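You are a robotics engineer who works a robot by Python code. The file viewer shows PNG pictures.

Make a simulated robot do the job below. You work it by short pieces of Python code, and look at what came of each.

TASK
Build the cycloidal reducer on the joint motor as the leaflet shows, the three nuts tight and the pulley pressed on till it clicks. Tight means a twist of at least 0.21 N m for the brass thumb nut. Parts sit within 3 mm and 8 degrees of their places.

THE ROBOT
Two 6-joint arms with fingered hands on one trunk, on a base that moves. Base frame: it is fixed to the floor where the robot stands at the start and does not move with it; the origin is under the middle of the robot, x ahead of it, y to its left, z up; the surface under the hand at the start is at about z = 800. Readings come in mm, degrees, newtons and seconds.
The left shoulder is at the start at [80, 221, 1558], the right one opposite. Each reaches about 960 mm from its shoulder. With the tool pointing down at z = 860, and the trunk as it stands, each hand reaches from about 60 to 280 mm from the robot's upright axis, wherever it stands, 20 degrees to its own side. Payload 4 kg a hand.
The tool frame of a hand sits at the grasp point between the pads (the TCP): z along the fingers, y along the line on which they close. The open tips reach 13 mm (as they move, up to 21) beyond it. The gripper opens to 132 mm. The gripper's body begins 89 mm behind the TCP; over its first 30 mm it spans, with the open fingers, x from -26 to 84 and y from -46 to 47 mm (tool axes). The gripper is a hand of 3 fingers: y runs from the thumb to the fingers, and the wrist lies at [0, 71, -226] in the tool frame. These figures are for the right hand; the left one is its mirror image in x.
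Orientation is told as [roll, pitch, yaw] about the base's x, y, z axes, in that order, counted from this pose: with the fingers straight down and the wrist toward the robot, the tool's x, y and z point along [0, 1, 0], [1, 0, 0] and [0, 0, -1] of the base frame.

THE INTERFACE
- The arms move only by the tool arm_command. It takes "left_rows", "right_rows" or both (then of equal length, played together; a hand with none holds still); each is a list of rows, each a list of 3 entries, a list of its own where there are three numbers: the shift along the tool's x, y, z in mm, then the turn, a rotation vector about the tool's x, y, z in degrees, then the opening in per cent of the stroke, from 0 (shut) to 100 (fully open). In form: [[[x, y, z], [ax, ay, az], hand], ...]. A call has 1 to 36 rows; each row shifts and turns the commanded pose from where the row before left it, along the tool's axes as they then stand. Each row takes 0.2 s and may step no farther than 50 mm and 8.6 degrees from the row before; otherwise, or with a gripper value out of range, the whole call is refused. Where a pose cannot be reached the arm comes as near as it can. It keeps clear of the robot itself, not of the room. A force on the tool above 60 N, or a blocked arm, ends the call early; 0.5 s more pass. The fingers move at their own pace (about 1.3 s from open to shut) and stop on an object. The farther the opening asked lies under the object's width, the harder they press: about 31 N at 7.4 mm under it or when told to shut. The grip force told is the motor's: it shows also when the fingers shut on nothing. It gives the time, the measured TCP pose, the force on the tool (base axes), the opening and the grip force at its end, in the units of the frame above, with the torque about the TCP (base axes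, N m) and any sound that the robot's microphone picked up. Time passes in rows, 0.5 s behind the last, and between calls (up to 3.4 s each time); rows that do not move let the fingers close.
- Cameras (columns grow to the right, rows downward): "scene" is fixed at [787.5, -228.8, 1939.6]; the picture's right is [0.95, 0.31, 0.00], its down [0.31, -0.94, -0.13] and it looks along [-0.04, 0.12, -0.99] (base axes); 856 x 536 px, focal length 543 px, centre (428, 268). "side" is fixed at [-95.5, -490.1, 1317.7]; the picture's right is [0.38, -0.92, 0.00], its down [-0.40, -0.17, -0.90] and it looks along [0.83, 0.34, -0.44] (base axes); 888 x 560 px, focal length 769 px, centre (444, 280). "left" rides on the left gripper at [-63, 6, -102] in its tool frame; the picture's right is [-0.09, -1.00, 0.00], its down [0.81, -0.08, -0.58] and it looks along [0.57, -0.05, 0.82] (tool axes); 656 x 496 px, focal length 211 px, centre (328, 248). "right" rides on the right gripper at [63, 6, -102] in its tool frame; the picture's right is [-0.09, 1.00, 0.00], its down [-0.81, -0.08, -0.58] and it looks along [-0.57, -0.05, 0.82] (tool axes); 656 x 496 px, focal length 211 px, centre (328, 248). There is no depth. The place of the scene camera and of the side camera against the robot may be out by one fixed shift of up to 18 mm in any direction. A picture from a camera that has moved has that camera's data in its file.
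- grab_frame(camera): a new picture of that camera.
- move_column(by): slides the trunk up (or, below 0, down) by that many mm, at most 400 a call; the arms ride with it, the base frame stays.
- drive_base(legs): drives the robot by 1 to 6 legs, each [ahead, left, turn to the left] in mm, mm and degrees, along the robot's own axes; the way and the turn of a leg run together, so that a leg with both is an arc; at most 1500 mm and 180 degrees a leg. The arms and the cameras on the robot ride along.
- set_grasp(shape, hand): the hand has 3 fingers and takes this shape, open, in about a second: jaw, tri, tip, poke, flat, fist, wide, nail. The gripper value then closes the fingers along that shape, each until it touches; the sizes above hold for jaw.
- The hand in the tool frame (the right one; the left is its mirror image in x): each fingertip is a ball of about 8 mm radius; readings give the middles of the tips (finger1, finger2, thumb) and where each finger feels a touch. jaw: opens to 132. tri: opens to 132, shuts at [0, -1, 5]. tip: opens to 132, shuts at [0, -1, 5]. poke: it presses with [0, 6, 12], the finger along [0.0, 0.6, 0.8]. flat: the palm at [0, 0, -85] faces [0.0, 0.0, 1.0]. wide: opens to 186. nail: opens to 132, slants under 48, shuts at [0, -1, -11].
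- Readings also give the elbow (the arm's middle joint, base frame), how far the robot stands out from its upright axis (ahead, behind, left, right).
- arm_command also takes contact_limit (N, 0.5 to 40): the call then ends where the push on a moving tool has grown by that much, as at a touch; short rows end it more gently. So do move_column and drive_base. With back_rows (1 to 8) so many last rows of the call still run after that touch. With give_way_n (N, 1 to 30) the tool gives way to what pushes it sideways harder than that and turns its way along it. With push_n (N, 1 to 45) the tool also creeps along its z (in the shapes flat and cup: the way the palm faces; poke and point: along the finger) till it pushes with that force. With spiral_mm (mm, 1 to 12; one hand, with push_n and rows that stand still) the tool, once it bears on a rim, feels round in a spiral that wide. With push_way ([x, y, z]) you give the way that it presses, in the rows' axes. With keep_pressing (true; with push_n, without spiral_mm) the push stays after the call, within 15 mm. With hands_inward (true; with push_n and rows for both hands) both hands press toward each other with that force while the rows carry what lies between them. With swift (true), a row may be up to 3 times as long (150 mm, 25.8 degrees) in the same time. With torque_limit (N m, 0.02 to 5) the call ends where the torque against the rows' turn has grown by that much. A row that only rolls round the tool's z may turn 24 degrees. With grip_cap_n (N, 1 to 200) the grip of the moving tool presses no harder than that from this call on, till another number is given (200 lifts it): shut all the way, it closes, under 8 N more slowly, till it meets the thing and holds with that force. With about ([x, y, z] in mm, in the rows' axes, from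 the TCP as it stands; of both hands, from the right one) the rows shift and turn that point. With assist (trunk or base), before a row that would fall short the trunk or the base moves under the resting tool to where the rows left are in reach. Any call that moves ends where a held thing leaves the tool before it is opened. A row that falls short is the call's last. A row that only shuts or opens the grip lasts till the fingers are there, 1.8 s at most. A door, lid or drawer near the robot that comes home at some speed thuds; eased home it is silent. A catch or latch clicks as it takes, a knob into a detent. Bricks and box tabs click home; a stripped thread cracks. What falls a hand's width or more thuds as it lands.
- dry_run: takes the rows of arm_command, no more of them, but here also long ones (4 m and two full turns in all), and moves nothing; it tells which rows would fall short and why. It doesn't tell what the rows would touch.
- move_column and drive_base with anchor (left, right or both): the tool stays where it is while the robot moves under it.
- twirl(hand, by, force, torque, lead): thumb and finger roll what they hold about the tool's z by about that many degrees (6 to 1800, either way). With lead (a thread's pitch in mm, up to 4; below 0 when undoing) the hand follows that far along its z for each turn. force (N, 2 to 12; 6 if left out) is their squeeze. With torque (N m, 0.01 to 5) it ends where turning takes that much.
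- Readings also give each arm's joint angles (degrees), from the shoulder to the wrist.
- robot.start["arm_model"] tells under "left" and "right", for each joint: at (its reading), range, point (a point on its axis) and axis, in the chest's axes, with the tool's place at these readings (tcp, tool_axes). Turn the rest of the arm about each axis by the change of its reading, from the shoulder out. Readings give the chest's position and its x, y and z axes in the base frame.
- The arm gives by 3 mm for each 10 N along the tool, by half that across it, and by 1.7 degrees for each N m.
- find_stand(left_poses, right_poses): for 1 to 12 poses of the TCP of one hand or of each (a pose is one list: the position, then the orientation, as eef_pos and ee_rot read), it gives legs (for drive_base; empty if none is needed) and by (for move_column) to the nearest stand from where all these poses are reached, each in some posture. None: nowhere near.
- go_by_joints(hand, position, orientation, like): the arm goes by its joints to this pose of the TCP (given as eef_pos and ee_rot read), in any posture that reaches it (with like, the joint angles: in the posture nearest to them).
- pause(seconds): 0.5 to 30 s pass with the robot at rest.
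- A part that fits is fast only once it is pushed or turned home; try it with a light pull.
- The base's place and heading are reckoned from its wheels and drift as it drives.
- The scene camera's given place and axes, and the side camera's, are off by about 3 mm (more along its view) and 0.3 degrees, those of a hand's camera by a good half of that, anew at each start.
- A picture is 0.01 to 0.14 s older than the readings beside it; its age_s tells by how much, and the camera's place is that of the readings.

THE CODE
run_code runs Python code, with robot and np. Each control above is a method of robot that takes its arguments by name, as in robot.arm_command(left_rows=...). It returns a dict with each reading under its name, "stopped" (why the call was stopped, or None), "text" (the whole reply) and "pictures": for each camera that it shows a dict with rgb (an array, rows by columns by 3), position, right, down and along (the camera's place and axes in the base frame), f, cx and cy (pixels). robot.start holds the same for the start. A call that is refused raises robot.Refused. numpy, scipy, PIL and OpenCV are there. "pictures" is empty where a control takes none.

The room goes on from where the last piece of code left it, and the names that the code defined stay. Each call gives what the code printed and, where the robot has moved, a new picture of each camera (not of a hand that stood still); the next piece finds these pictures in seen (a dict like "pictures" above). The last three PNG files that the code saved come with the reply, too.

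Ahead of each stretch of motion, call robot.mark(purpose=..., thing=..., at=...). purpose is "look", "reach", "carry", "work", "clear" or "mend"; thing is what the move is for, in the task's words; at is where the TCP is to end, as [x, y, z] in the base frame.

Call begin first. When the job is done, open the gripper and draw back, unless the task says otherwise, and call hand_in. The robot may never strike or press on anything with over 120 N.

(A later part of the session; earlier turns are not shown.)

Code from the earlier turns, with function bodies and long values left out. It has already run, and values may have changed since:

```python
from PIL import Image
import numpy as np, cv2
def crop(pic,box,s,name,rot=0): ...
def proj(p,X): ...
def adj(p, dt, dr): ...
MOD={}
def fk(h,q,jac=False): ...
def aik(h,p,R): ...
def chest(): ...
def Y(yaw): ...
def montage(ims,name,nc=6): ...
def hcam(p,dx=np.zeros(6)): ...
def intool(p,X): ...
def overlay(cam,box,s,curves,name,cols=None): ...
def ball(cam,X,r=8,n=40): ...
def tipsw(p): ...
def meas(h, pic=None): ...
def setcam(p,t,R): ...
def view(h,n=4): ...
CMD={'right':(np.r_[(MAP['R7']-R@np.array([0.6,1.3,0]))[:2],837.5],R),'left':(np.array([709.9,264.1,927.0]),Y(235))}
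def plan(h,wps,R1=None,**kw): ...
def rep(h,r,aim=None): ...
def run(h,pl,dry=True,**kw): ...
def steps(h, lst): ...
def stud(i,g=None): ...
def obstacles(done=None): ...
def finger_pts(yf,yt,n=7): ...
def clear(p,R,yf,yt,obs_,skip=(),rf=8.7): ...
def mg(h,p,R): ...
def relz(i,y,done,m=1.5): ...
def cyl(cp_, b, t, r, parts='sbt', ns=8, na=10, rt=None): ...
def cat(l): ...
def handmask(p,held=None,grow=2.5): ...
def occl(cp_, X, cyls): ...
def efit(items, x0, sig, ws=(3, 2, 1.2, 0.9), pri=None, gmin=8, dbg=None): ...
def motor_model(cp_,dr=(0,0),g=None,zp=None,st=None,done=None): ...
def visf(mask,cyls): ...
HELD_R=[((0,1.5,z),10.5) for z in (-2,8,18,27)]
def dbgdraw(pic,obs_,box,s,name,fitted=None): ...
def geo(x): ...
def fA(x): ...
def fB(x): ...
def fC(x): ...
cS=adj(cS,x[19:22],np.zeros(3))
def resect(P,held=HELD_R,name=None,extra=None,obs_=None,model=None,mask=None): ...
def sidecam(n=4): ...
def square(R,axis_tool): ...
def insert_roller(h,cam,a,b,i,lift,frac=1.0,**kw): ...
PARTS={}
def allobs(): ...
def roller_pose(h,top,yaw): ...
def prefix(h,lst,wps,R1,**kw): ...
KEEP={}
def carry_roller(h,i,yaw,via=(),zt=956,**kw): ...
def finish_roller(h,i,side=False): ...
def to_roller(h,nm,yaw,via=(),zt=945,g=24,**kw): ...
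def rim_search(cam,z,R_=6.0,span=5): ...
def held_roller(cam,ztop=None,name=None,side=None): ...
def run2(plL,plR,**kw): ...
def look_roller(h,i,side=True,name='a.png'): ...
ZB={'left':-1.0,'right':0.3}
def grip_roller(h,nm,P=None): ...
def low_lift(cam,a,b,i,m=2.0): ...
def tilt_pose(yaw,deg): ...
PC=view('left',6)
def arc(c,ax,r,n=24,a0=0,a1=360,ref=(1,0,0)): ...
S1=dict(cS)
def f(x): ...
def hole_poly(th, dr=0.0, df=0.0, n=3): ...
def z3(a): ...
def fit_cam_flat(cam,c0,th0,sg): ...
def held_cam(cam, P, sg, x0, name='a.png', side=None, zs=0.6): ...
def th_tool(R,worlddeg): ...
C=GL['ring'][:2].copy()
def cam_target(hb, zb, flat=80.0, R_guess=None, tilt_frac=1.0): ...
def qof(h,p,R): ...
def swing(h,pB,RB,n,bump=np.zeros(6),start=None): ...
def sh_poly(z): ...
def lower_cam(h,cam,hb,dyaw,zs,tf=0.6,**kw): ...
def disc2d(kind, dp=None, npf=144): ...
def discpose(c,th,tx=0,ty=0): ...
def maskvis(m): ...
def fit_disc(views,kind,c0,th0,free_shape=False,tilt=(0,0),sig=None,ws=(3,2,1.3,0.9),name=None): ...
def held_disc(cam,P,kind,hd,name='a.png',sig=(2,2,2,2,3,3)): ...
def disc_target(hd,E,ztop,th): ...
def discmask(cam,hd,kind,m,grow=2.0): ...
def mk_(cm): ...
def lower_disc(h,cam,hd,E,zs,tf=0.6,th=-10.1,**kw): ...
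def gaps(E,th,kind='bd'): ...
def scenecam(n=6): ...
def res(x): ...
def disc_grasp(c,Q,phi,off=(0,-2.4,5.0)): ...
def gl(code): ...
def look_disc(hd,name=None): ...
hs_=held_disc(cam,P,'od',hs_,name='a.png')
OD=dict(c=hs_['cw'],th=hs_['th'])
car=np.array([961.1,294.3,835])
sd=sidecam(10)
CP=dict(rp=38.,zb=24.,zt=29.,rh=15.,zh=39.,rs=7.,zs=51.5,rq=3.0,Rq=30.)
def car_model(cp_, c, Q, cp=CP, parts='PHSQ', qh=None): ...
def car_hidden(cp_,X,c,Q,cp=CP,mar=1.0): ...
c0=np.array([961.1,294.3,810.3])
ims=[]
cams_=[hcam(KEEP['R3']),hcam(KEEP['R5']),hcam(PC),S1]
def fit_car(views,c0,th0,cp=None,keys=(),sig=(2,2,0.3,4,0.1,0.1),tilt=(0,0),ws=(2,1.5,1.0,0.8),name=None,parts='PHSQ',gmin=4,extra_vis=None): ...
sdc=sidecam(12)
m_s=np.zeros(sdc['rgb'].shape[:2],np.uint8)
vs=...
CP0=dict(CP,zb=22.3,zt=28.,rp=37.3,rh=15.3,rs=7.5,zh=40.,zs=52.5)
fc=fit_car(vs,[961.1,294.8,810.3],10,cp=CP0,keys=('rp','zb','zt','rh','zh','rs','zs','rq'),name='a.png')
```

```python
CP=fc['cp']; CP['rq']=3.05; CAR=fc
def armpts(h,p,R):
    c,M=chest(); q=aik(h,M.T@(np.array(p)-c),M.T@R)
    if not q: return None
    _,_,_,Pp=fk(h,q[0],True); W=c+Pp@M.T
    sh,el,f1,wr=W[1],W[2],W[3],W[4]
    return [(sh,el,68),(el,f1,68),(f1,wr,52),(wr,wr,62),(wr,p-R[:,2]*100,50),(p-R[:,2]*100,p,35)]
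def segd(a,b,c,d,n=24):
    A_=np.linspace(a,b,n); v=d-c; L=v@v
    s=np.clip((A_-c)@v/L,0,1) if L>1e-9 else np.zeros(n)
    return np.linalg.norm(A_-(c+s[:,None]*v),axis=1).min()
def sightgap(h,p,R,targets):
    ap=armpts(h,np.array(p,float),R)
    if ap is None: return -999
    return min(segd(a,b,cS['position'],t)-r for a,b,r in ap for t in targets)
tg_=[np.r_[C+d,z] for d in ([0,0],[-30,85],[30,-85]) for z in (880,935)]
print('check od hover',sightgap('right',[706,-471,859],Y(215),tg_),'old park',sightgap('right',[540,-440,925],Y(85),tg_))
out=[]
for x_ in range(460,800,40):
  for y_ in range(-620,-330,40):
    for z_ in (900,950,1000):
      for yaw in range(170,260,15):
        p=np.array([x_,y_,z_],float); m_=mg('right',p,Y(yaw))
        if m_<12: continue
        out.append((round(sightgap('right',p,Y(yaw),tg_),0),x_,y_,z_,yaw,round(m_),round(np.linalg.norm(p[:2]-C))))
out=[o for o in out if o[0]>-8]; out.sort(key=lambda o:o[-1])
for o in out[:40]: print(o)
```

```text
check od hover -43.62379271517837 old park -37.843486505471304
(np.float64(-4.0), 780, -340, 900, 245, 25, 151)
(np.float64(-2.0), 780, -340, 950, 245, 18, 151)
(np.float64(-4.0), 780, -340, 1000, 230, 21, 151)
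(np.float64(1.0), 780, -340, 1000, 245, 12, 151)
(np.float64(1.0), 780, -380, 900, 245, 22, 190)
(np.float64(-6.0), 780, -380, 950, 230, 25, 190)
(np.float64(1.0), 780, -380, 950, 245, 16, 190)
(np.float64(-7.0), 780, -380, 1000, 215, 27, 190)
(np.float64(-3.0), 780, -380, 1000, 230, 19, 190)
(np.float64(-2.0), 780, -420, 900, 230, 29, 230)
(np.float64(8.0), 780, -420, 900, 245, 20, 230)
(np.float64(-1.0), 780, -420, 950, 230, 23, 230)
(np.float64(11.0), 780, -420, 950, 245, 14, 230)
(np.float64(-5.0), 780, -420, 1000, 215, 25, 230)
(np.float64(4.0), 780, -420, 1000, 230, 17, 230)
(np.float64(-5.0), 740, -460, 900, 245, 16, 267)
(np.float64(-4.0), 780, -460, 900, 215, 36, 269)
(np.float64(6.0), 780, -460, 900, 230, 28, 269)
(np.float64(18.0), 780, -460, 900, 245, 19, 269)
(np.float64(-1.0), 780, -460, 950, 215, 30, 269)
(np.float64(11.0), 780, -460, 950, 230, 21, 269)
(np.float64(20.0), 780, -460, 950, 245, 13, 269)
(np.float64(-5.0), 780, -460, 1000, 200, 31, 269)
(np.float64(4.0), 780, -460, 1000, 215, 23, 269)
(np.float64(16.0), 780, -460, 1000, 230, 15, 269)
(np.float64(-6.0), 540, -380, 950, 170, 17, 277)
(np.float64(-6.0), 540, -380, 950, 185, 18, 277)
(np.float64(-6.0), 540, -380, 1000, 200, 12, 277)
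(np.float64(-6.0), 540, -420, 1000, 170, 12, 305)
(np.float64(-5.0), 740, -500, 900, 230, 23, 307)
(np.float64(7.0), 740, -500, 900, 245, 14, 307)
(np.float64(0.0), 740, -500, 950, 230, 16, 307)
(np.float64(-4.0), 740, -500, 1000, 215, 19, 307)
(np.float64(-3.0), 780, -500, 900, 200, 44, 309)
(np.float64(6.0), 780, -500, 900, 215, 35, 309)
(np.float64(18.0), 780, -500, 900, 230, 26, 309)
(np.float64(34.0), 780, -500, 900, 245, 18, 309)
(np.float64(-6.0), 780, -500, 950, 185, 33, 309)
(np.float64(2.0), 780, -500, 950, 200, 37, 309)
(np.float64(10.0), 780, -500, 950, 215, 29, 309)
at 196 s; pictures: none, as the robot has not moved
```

```python
PARTS.pop('car',None)
pR=CMD['right'][0]; park=np.array([770.,-450,945])
plR=plan('right',[np.r_[pR[:2],950],park],Y(228),g=55,fillet=16,rot_win=(0.25,0.9),g_win=(0.3,0.9))
RgL=tilt_pose(232,1.8)
hub=CAR['c']+[0,0,CP['zh']]
pgL=hub-RgL@np.array([0,0.8,3.6])-ZB['left'] if isinstance(ZB,dict) else None
print(ZB,pgL)
phL=pgL+[0,0,26]
plL=plan('left',[phL+[0,0,25],phL],RgL,g=38,n=len(plR[0]),fillet=20)
for (p,R,g),(p2,R2,g2) in zip(plR[0],plL[0]):
    y=8+66*g/100
    print(np.round(p,1),round(g),'mg %.1f'%mg('right',p,R),clear(p,R,y,-y-1,allobs(),skip=('shaft',)),'|',np.round(p2,1),'mg %.1f'%mg('left',p2,R2))
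```

```text
{'left': -1.4, 'right': 0.3} [963.8 297.7 855.1]
[ 746.  -197.7  920.8] 70 mg 36.4 (np.float64(5.379354423679121), 't2') | [945.7 285.5 943.6] mg 41.8
[ 746.  -198.1  938.8] 70 mg 33.8 (np.float64(17.939578948869176), 't2') | [947.5 286.7 939.8] mg 42.0
[ 748.1 -219.6  949.6] 70 mg 30.7 (np.float64(22.59756515306383), 't2') | [950.3 288.6 934.1] mg 42.4
[ 751.2 -252.9  948.9] 68 mg 28.8 (np.float64(29.8711598076415), 't2') | [953.7 290.9 927. ] mg 42.8
[ 754.8 -289.9  948.2] 66 mg 26.9 (np.float64(39.75385756451064), 'q5') | [957.3 293.4 919.1] mg 43.3
[ 758.4 -328.3  947.4] 64 mg 25.2 (np.float64(53.11647927405255), 'q5') | [960.4 295.4 910.5] mg 43.9
[ 761.9 -365.3  946.7] 62 mg 24.0 (np.float64(76.27743907401364), 't2') | [962.4 296.8 901.7] mg 44.6
[ 765.1 -398.5  946. ] 59 mg 23.3 (99, '') | [963.5 297.5 893.7] mg 45.2
[ 767.7 -425.4  945.5] 57 mg 22.9 (99, '') | [963.8 297.7 887.1] mg 45.8
[ 769.4 -443.4  945.1] 55 mg 22.7 (99, '') | [963.8 297.7 882.7] mg 46.2
[ 770. -450.  945.] 55 mg 22.5 (99, '') | [963.8 297.7 881.1] mg 46.3
at 196 s; pictures: none, as the robot has not moved
```

```python
OFFL=np.array([0.5,0.5,-1.4])   # true minus read, left hand
pgL=hub-RgL@np.array([0,0.8,3.6])-OFFL; phL=pgL+[0,0,26]
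plL=plan('left',[phL+[0,0,25],phL],RgL,g=38,n=len(plR[0]),fillet=20)
robot.mark(purpose='reach',thing='carrier',at=[float(x) for x in pgL])
r=run2(plL,plR)
h='left'
P=view(h); KEEP['car0']=P; cam=hcam(P); cam['tcp']=P['tcp']; t,R=P['tcp']
f1=fit_car([(cam,handmask(P,None,1.0),0.01)],CAR['c'],CAR['th'],sig=(2,2,2,0.01,0.3,0.3),name='a.png',ws=(3,2,1.3,0.9),parts='PHS')
print('hub top in tool',intool(P,f1['c']+[0,0,CP['zh']]))
sd=sidecam(); crop(sd,(400,220,580,350),6,'b.png')
```

```text
t 198.4 left meas [960.3, 294.1, 879.9] rpy [0.4, -1.9, -128.3] meas-aim [-1.5, -1.7, -1.1] F [0.3, 0.7, 0.5] T [0.0, -0.01, 0.03] gap 50.4 grip 0.0 tips [[-11.2, 32.5, 5.1], [12.4, 32.7, 5.6], [0.6, -35.2, 3.7]] 
t 198.4 right meas [769.8, -449.8, 944.7] rpy [0.1, 0.1, -131.8] meas-aim [-0.2, 0.2, -0.3] F [0.5, 0.3, 0.2] T [0.0, -0.01, -0.01] gap 73.2 grip 0.0 tips [[12.3, 42.9, 5.0], [-11.7, 44.5, 5.1], [-0.6, -45.5, 3.7]] 
carrier foot [962.4, 294.94, 809.63] th 13.91 tilt [-0.1, -0.21] sd [0.15, 0.14, 0.25, 0.01, 0.2, 0.21] {} cams [-0.0, 0.0, 0.0] rms 0.24 n 106
hub top in tool [ 0.9 -2.9 30.2]
at 198 s; pictures: scene, right, left, side, a.png, b.png
```

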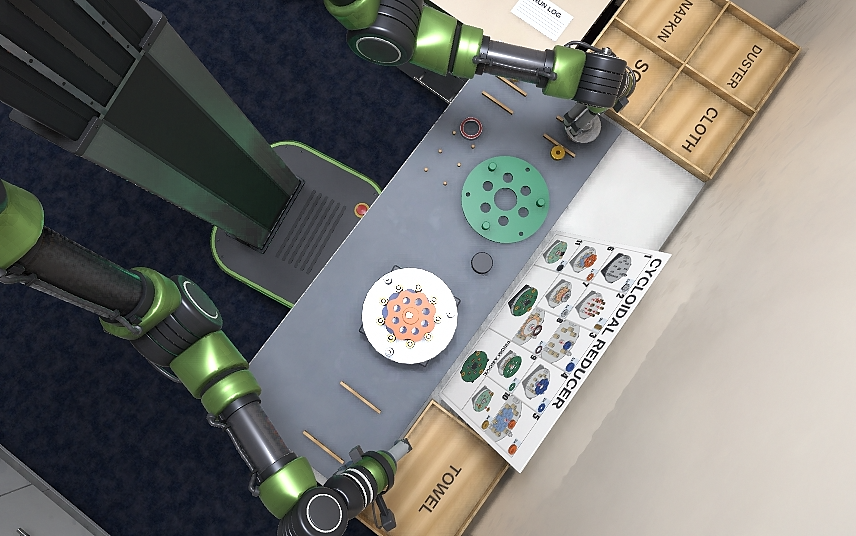

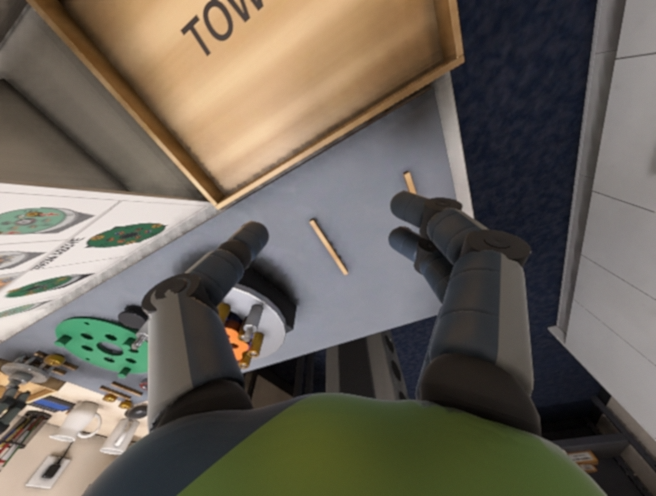

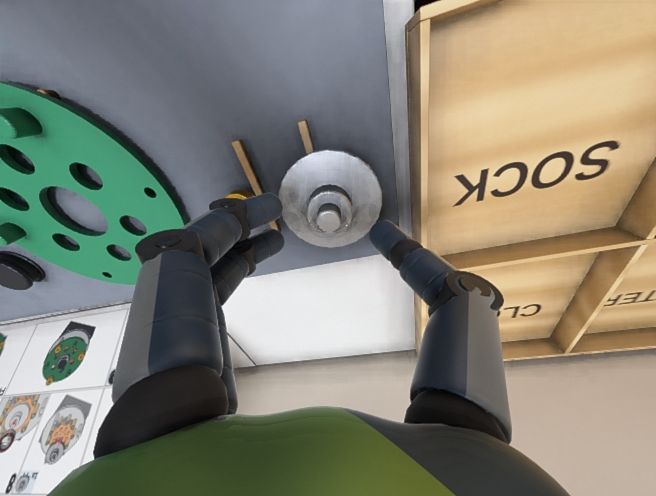

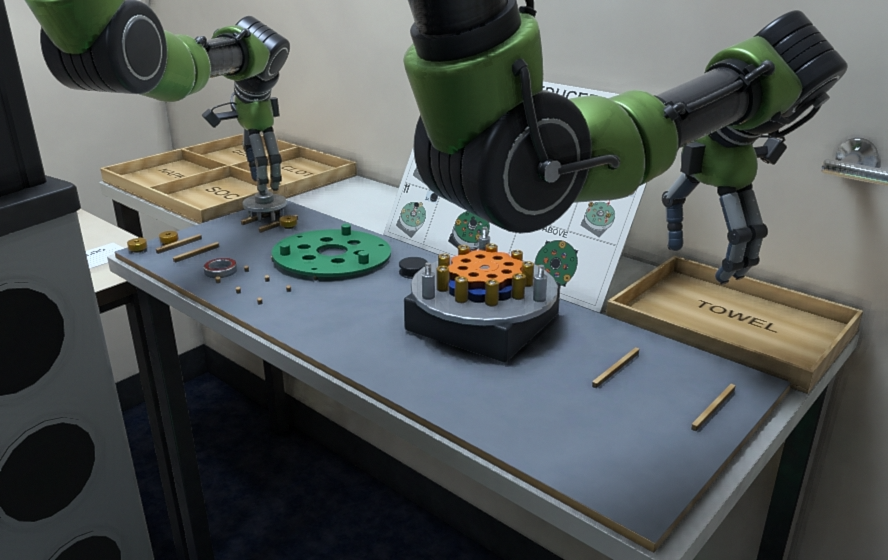

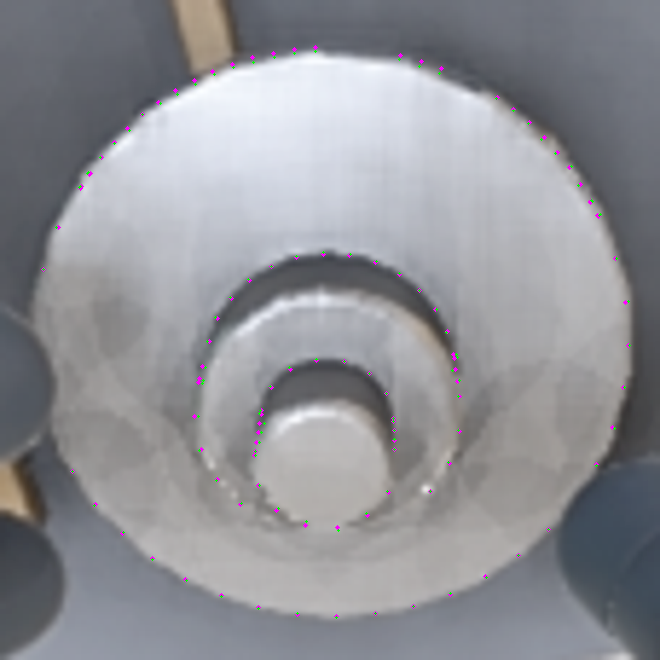

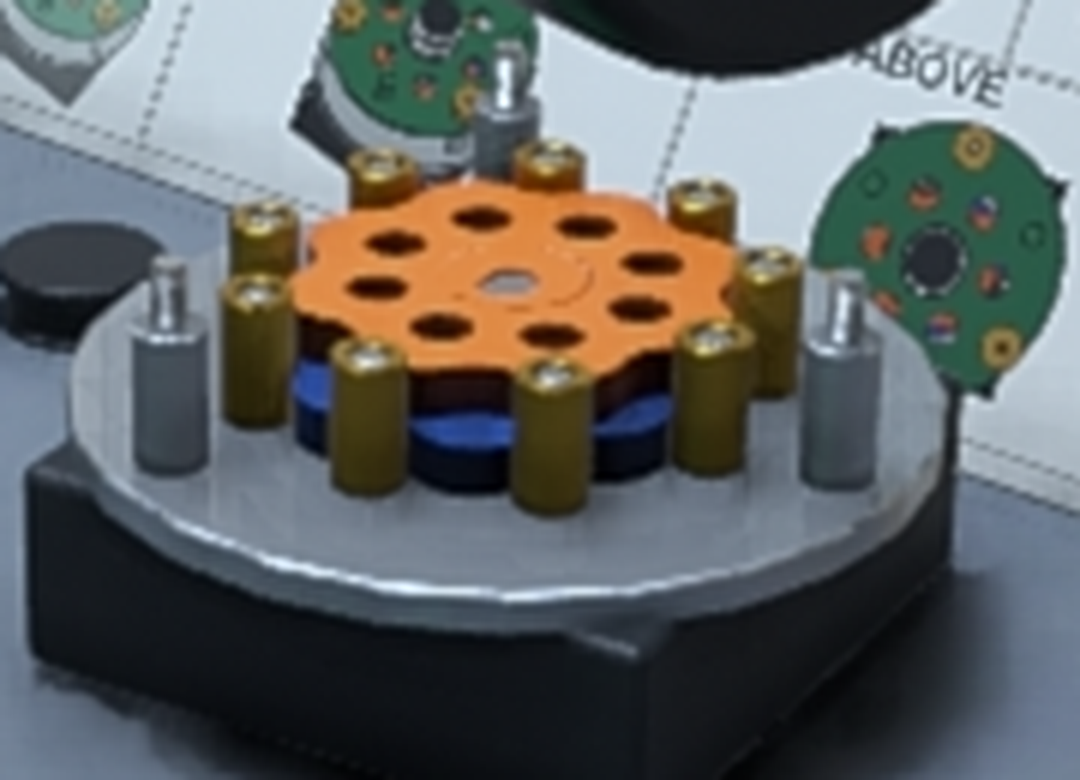

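```python
KEEP['side_discs']=sidecam(12); KEEP['scene_discs']=scenecam(12)
o2=fit_disc([(KEEP['side_discs'],None,0.1),(KEEP['scene_discs'],None,0.2)],'od',OD['c'],OD['th'],sig=[1,1,0.2,1,0.05,0.05],ws=(1.2,1,0.8))
hubt=intool(P,f1['c']+[0,0,CP['zh']]); d=R@(hubt-np.array([0,0.6,3.8])); p0=CMD[h][0]
lst=[(p0+d*[s2,s2,s],RgL,38) for s,s2 in ((0.15,0.4),(0.35,0.8),(0.55,1),(0.73,1),(0.87,1),(0.95,1),(1,1))]
r=run(h,steps(h,lst),contact_limit=3)
P=view(h); KEEP['car1']=P; cam=hcam(P); cam['tcp']=P['tcp']; t,R=P['tcp']
f1=fit_car([(cam,handmask(P,None,1.0),0.01)],f1['c'],CAR['th'],sig=(2,2,2,0.01,0.3,0.3),name='a.png',ws=(3,2,1.3,0.9),parts='PHS')
print('hub top in tool',intool(P,f1['c']+[0,0,CP['zh']]))
sd=sidecam(); crop(sd,(230,160,310,240),10,'b.png')
```

```text
od centre [747.59, -194.09, 891.65] th 34.45 tilt [0.0, -0.02] sd [0.19, 0.12, 0.12, 0.13, 0.05, 0.05] shape [0.0, 0.0, 0.0, 0.0, 0.0] cams [0.0, -0.0, 0.0, -0.1, 0.0, -0.0] rms 0.17 n 551
t 200.1 left meas [962.2, 295.5, 854.1] rpy [0.3, -1.9, -128.2] meas-aim [-2.2, -1.7, -0.4] F [-0.1, 0.7, 0.3] T [0.01, -0.02, 0.01] gap 50.4 grip 0.0 tips [[-11.2, 32.5, 5.1], [12.4, 32.7, 5.6], [0.6, -35.2, 3.7]] 
carrier foot [961.2, 295.46, 810.35] th 13.91 tilt [0.01, -0.15] sd [0.13, 0.14, 0.19, 0.01, 0.19, 0.19] {} cams [0.0, -0.0, -0.0] rms 0.19 n 91
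hub top in tool [-0.8  0.5  3.8]
at 200 s; pictures: scene, left, side, a.png, b.png
```

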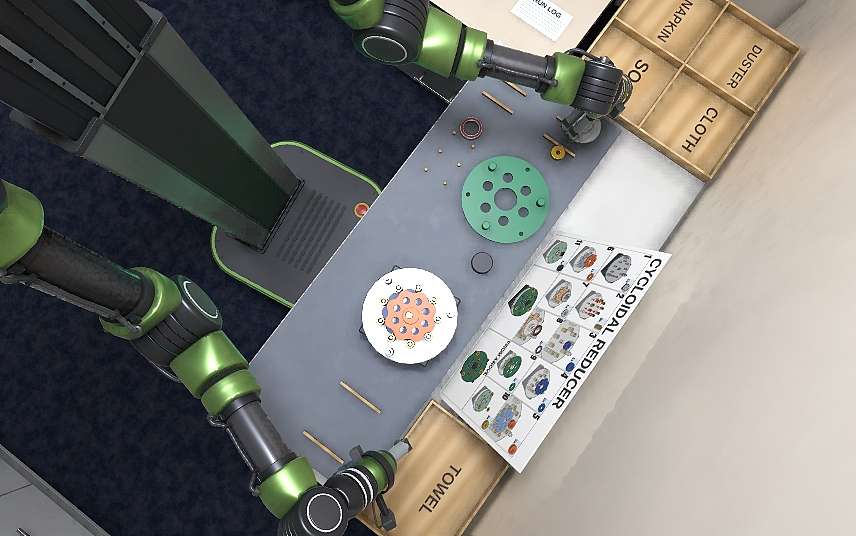

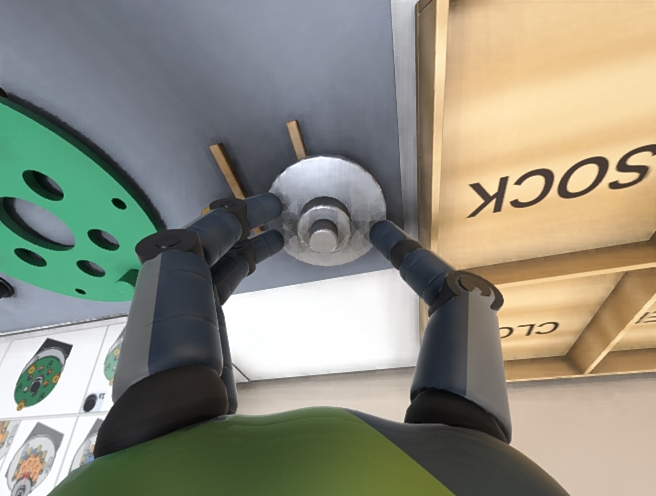

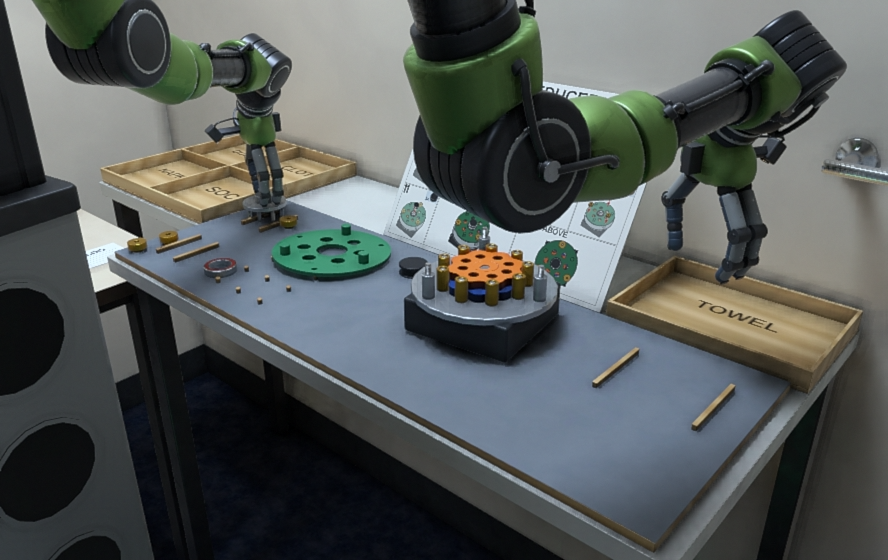

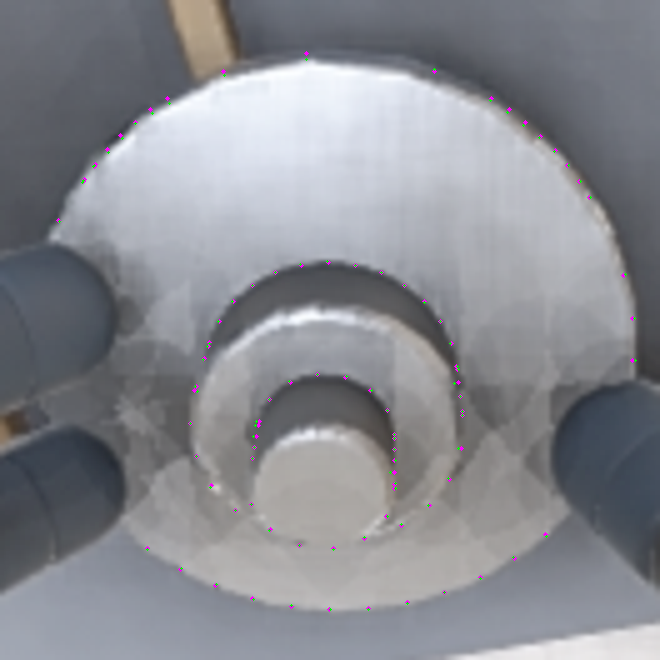

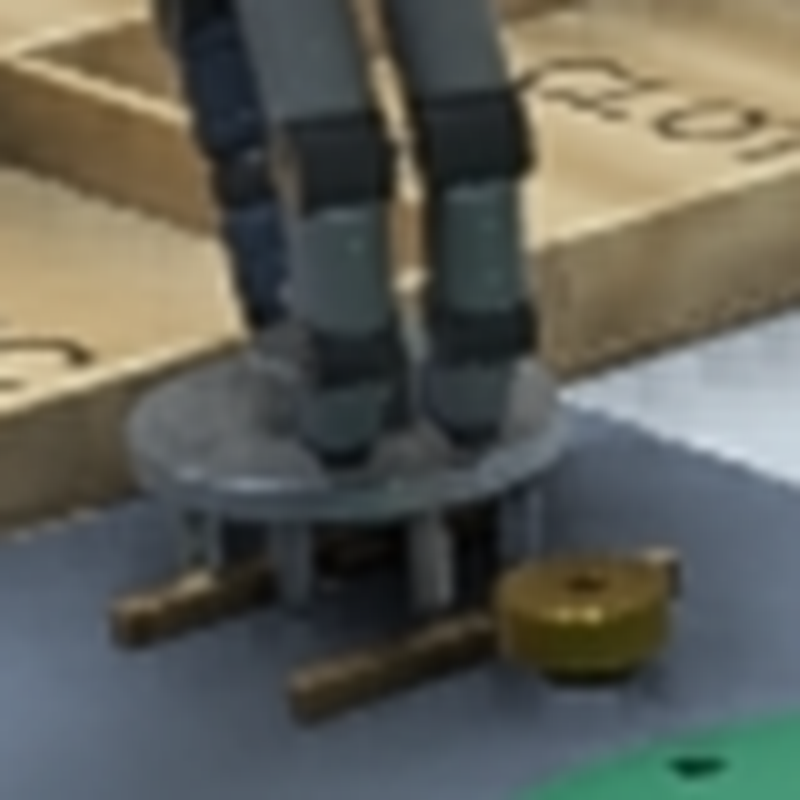

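```python
p1=CMD[h][0]+RgL@np.array([-0.9,0,0.3])
r=run(h,steps(h,[(p1,RgL,33),(None,None,28),(None,None,0)]),grip_cap_n=14)
P=view(h); KEEP['car2']=P; cam=hcam(P); cam['tcp']=P['tcp']; t,R=P['tcp']
sdc=sidecam(10); m_s=np.zeros(sdc['rgb'].shape[:2],np.uint8); m_s[:207,250:281]=1; m_s[215:,278:]=1
f1=fit_car([(cam,handmask(P,None,1.0),0.7),(sdc,m_s,0.1)],f1['c'],CAR['th'],sig=(2,2,1,3,1,1),name='a.png',ws=(2,1.3,0.9))
print('hub top in tool',intool(P,f1['c']+[0,0,CP['zh']]))
```

```text
t 202.2 left meas [962.6, 296.4, 853.6] rpy [0.3, -1.7, -128.2] meas-aim [-1.1, -1.4, -0.6] F [-0.4, 0.9, -0.1] T [0.07, -0.04, 0.01] gap 37.7 grip 13.9 tips [[-11.2, 26.3, 5.0], [12.4, 26.9, 6.2], [-0.1, -28.0, 4.3]] {'left_mean force': [-0.1, 0.57, 0.08], 'left_touch': [[-9.0, 21.1, 5.1], [8.6, 20.9, 4.7], [-5.4, -30.0, 13.8]], 'right_mean force': [-0.09, 0.17, 0.23]}
carrier foot [961.69, 293.89, 808.24] th 16.43 tilt [0.01, -0.34] sd [0.54, 0.43, 0.28, 0.47, 0.31, 0.3] {} cams [0.2, -0.9, -0.0, -0.0, 0.0, 0.0] rms 0.18 n 185
hub top in tool [0.8 2.4 5.4]
at 202 s; pictures: scene, left, side, a.png
```

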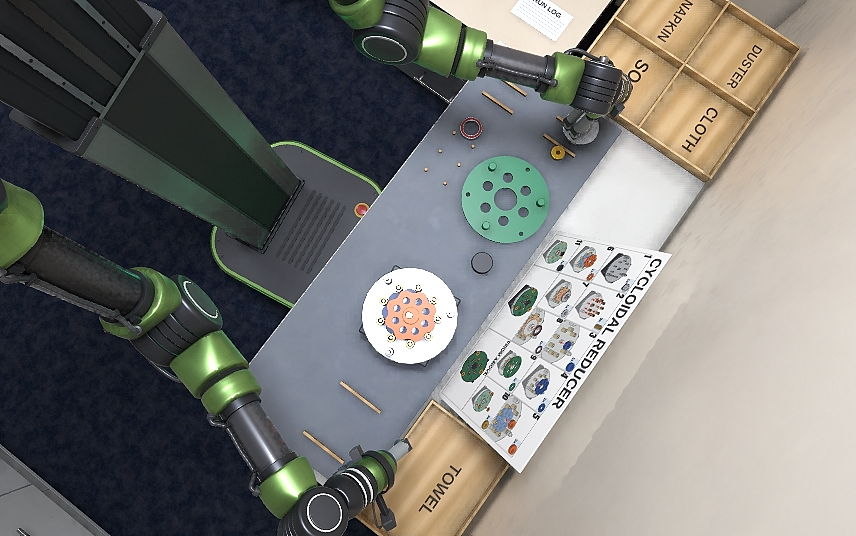

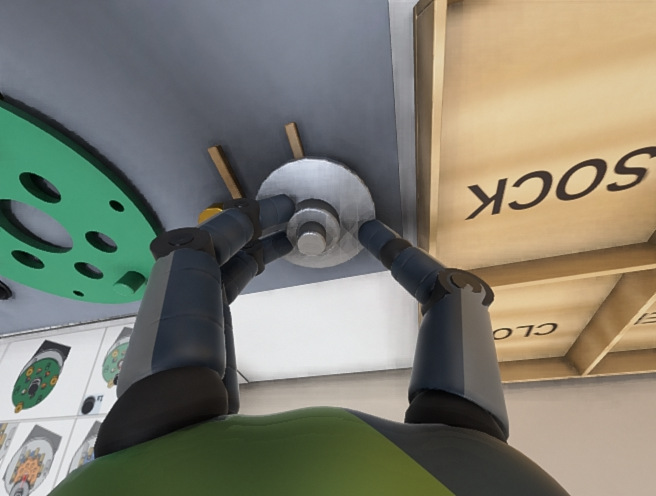

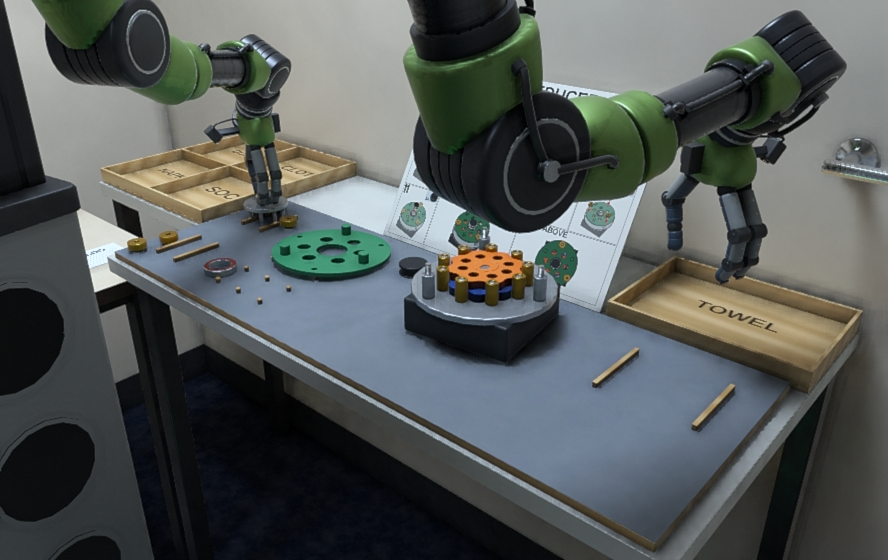

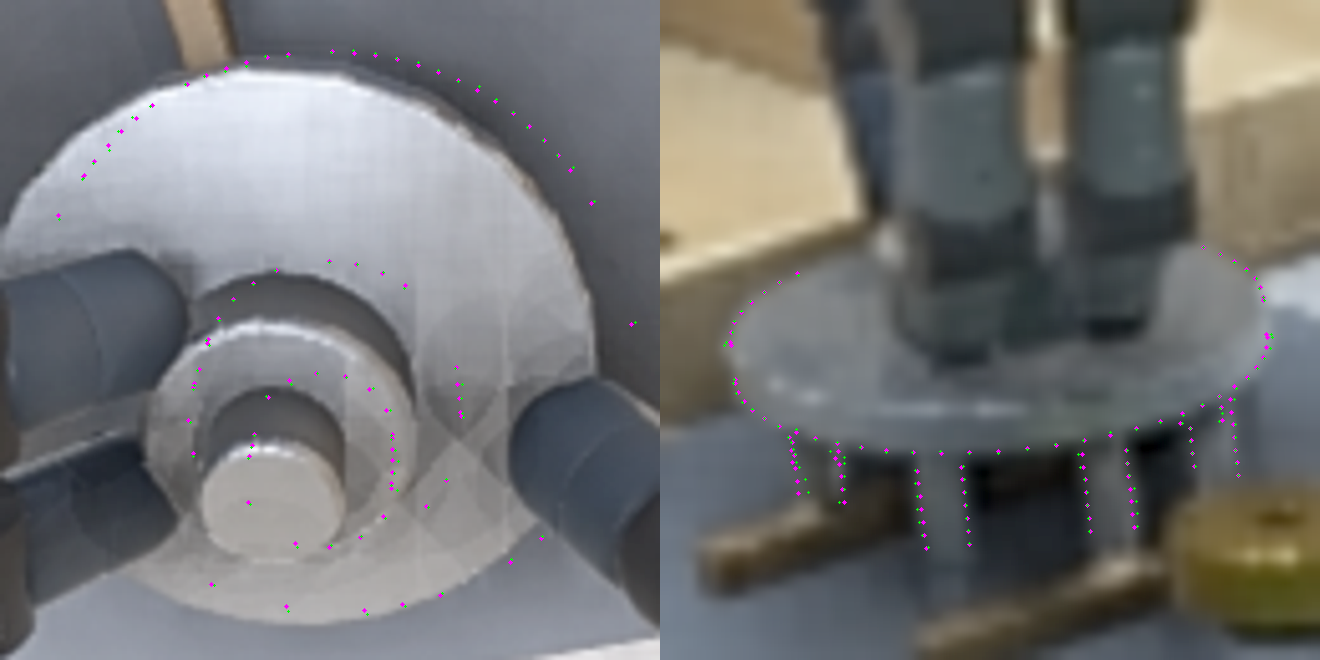

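```python
cg=t+R@np.array([0,7.0,3.8])-[0,0,CP['zh']]
f1=fit_car([(cam,handmask(P,None,1.0),0.01)],cg,CAR['th'],sig=(2,2,2,0.01,2,2),name='a.png',ws=(3,2,1.3,0.9),parts='PHS')
print('hub top in tool',intool(P,f1['c']+f1['Q'][:,2]*CP['zh']),'plate top centre',intool(P,f1['c']+f1['Q'][:,2]*CP['zt']))
f2=fit_car([(cam,handmask(P,None,1.0),0.7),(sdc,m_s,0.1)],f1['c'],CAR['th'],tilt=f1['tl'],sig=(2,2,1,3,1,1),name='b.png',ws=(2,1.3,0.9))
crop(P,(240,140,420,290),7,'c.png')
```

```text
carrier foot [958.97, 290.45, 810.9] th 13.91 tilt [0.3, -0.39] sd [0.16, 0.17, 0.2, 0.01, 0.28, 0.24] {} cams [-0.0, 0.0, -0.0] rms 0.19 n 80
hub top in tool [0.7 7.1 2.9] plate top centre [ 0.7  6.7 15.7]
carrier foot [958.12, 290.92, 810.02] th 16.06 tilt [0.23, -0.38] sd [0.52, 0.41, 0.28, 0.48, 0.23, 0.21] {} cams [-0.9, 0.5, -0.8, 0.0, -0.0, 0.0] rms 0.17 n 184
at 202 s; pictures: a.png, b.png, c.png
```

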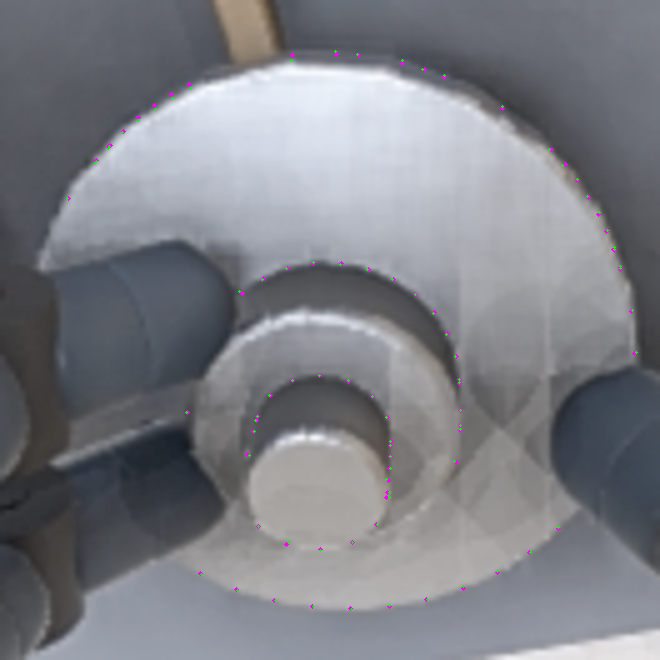

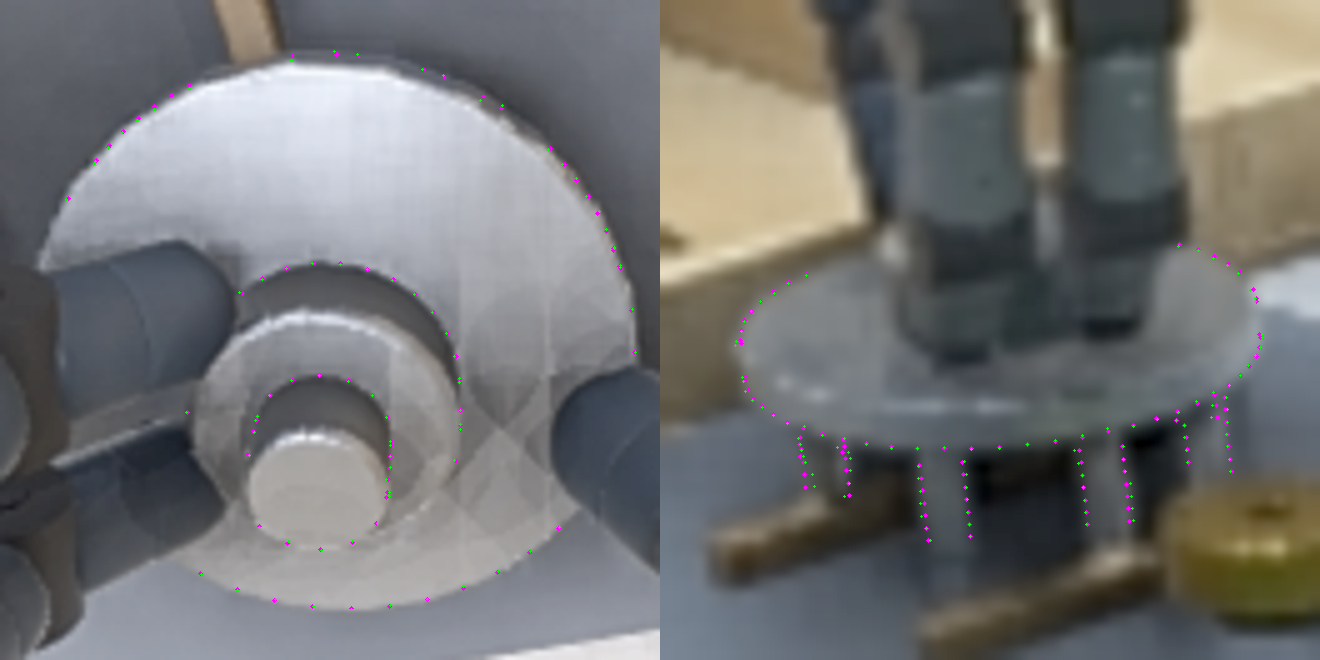

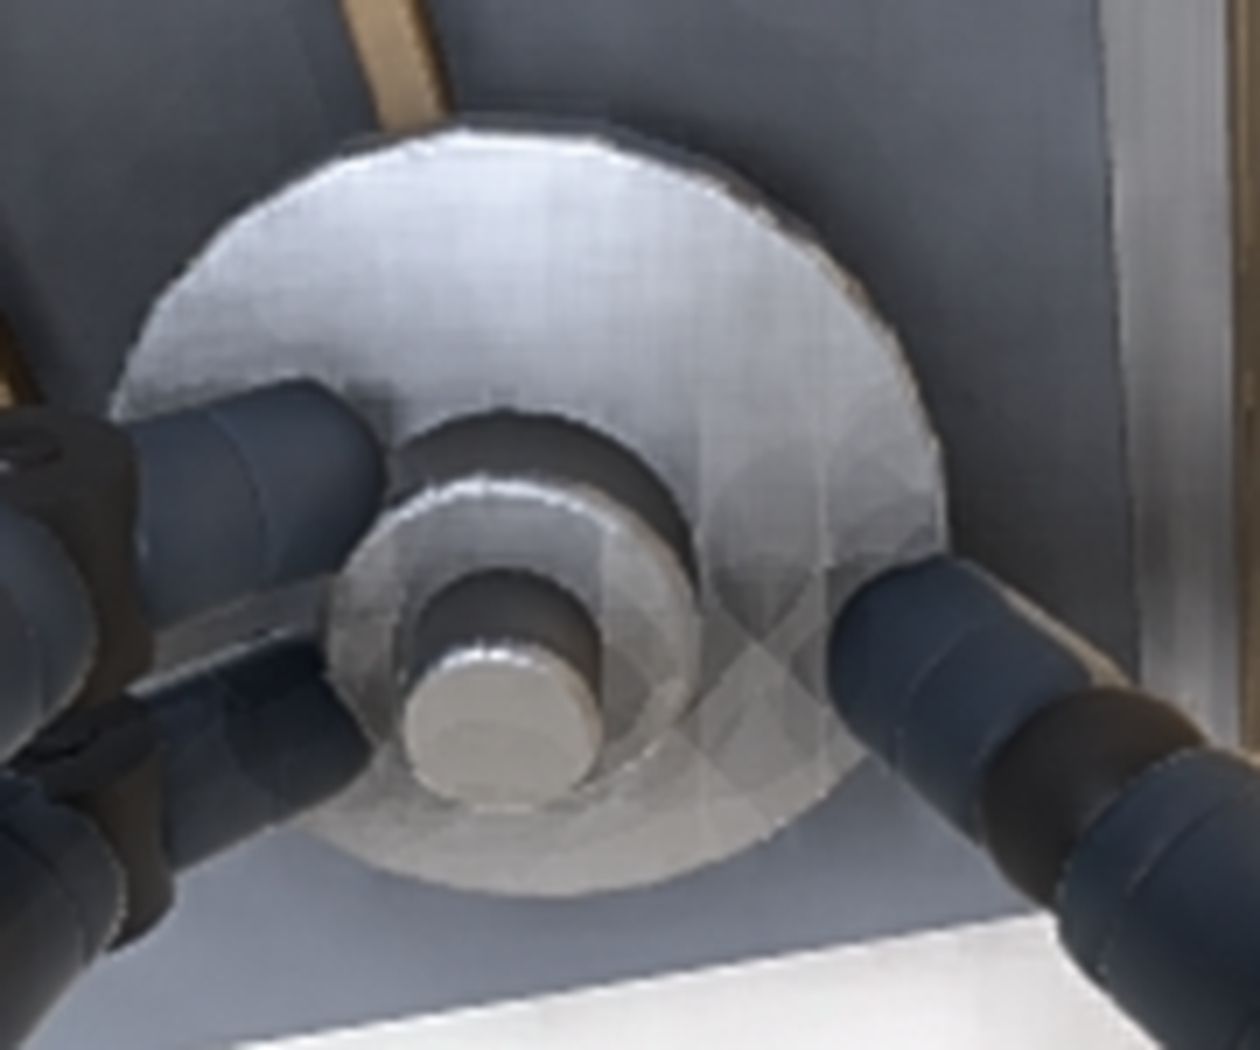

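```python
robot.mark(purpose='mend',thing='carrier',at=[float(x) for x in CMD[h][0]+RgL@np.array([0.7,6.4,-2])])
p0=CMD[h][0]; Rg2=tilt_pose(232,1.2)
sh=RgL@np.array([0.6,6.5,0])
r=run(h,steps(h,[(None,None,33),(p0+[0,0,2.6]+0.15*sh,Rg2,33),(p0+[0,0,2.6]+0.7*sh,Rg2,32),(p0+[0,0,2.3]+sh,Rg2,30)]))
P=view(h); KEEP['car3']=P; cam=hcam(P); cam['tcp']=P['tcp']; t,R=P['tcp']
f1=fit_car([(cam,handmask(P,None,1.0),0.01)],f1['c'],16,sig=(2,2,2,0.01,0.4,0.4),name='a.png',ws=(3,2,1.3,0.9),parts='PHS')
print('hub top in tool',intool(P,f1['c']+f1['Q'][:,2]*CP['zh']),'plate top centre',intool(P,f1['c']+f1['Q'][:,2]*CP['zt']))
```

```text
t 204.0 left meas [958.1, 291.0, 856.5] rpy [0.1, -1.2, -128.1] meas-aim [-2.0, -1.3, -0.2] F [-0.5, -0.4, 0.4] T [0.0, -0.03, 0.01] gap 38.7 grip 0.1 tips [[-11.7, 28.4, 4.6], [12.1, 28.0, 5.2], [-0.3, -28.5, 4.4]] 
carrier foot [958.55, 291.19, 810.33] th 16.00 tilt [0.07, -0.26] sd [0.15, 0.15, 0.21, 0.01, 0.22, 0.21] {} cams [0.0, -0.0, 0.0] rms 0.23 n 94
hub top in tool [ 0.1 -0.4  6.1] plate top centre [ 0.1 -0.7 19. ]
at 204 s; pictures: scene, left, side, a.png
```

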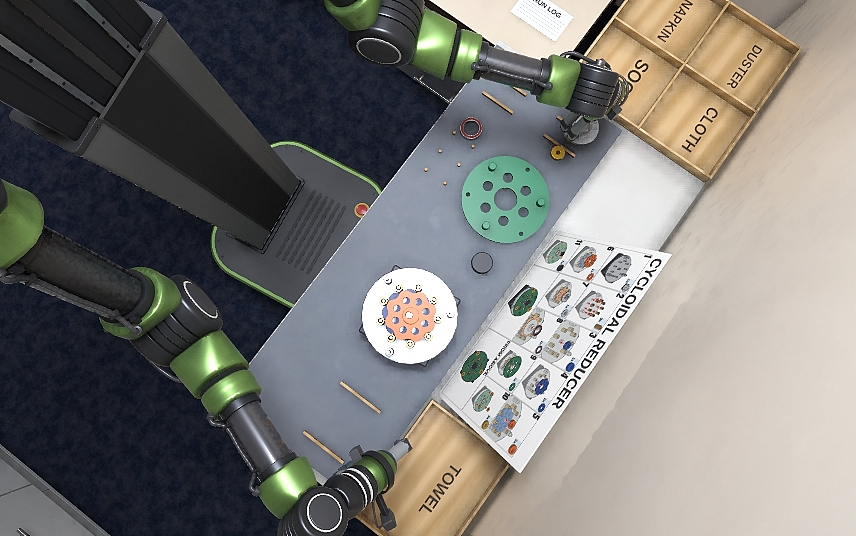

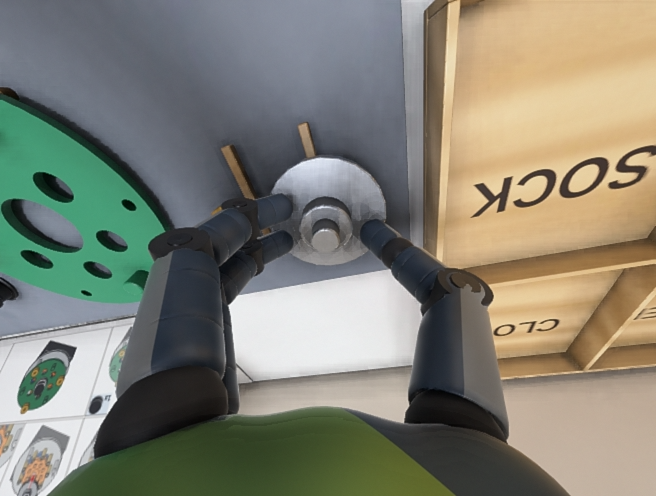

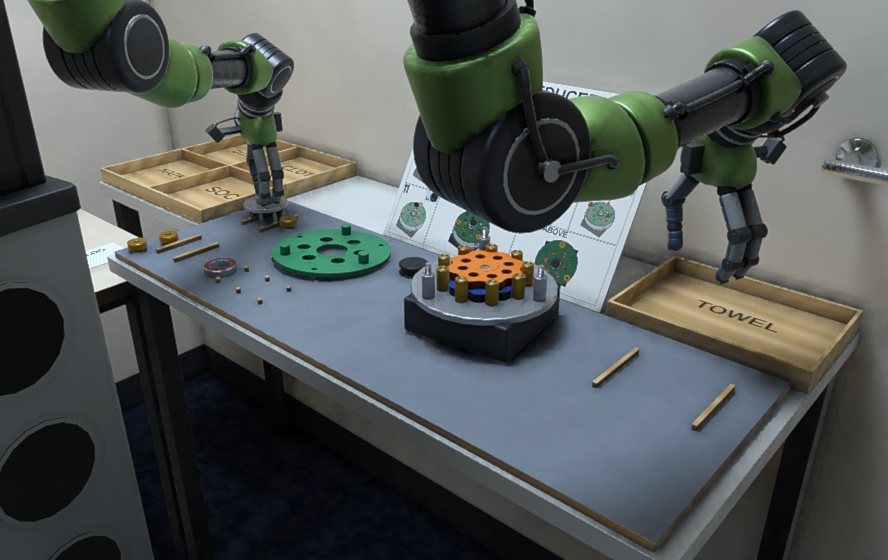

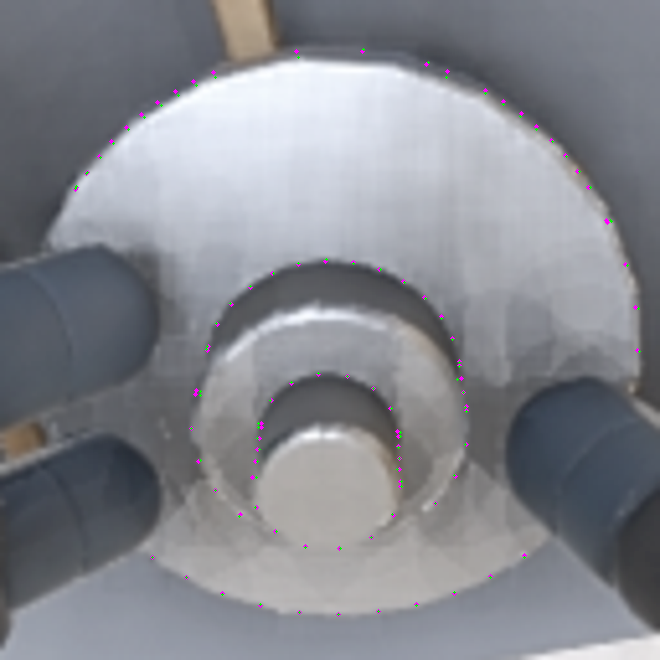

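```python
robot.mark(purpose='reach',thing='carrier',at=[float(x) for x in CMD[h][0]+[0,0,-2.5]])
p1=CMD[h][0]+Rg2@np.array([0,-0.9,2.5])
r=run(h,steps(h,[(p1,Rg2,30),(None,None,26),(None,None,0)]),grip_cap_n=14)
P=view(h); KEEP['car4']=P; cam=hcam(P); cam['tcp']=P['tcp']; t,R=P['tcp']
f1=fit_car([(cam,handmask(P,None,1.0),0.01)],f1['c'],16,sig=(2,2,2,0.01,1,1),name='a.png',ws=(3,2,1.3,0.9),parts='PHS')
print('hub top in tool',intool(P,f1['c']+f1['Q'][:,2]*CP['zh']),'plate top centre',intool(P,f1['c']+f1['Q'][:,2]*CP['zt']))
sdc=sidecam(12)
f2=fit_car([(cam,handmask(P,None,1.0),0.7),(sdc,m_s,0.1)],f1['c'],16,tilt=f1['tl'],sig=(2,2,1,3,1,1),name='b.png',ws=(2,1.3,0.9))
```

```text
t 205.7 left meas [959.6, 292.2, 854.0] rpy [0.1, -1.3, -128.2] meas-aim [-1.1, -0.7, -0.3] F [0.6, 0.2, 0.5] T [0.0, 0.04, 0.03] gap 27.0 grip 13.8 tips [[-11.9, 21.6, 4.3], [12.6, 21.5, 5.4], [0.4, -19.8, 3.1]] {'left_mean force': [-0.06, -0.24, 0.35], 'left_touch': [[-8.8, 14.7, 3.5], [8.5, 17.4, 4.0], [0.2, -12.5, 3.2]], 'right_mean force': [-0.11, 0.0, -0.06]}
carrier foot [959.19, 291.47, 810.94] th 16.00 tilt [0.51, -0.52] sd [0.17, 0.17, 0.22, 0.01, 0.28, 0.25] {} cams [-0.0, -0.0, -0.0] rms 0.23 n 75
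hub top in tool [0.1 1.3 3. ] plate top centre [ 0.1  0.8 15.9]
carrier foot [958.56, 291.51, 809.79] th 16.44 tilt [0.7, -0.64] sd [0.53, 0.41, 0.28, 0.47, 0.23, 0.22] {} cams [-0.6, -0.1, -1.2, 0.0, 0.0, 0.0] rms 0.19 n 182
at 206 s; pictures: scene, left, side, a.png, b.png
```

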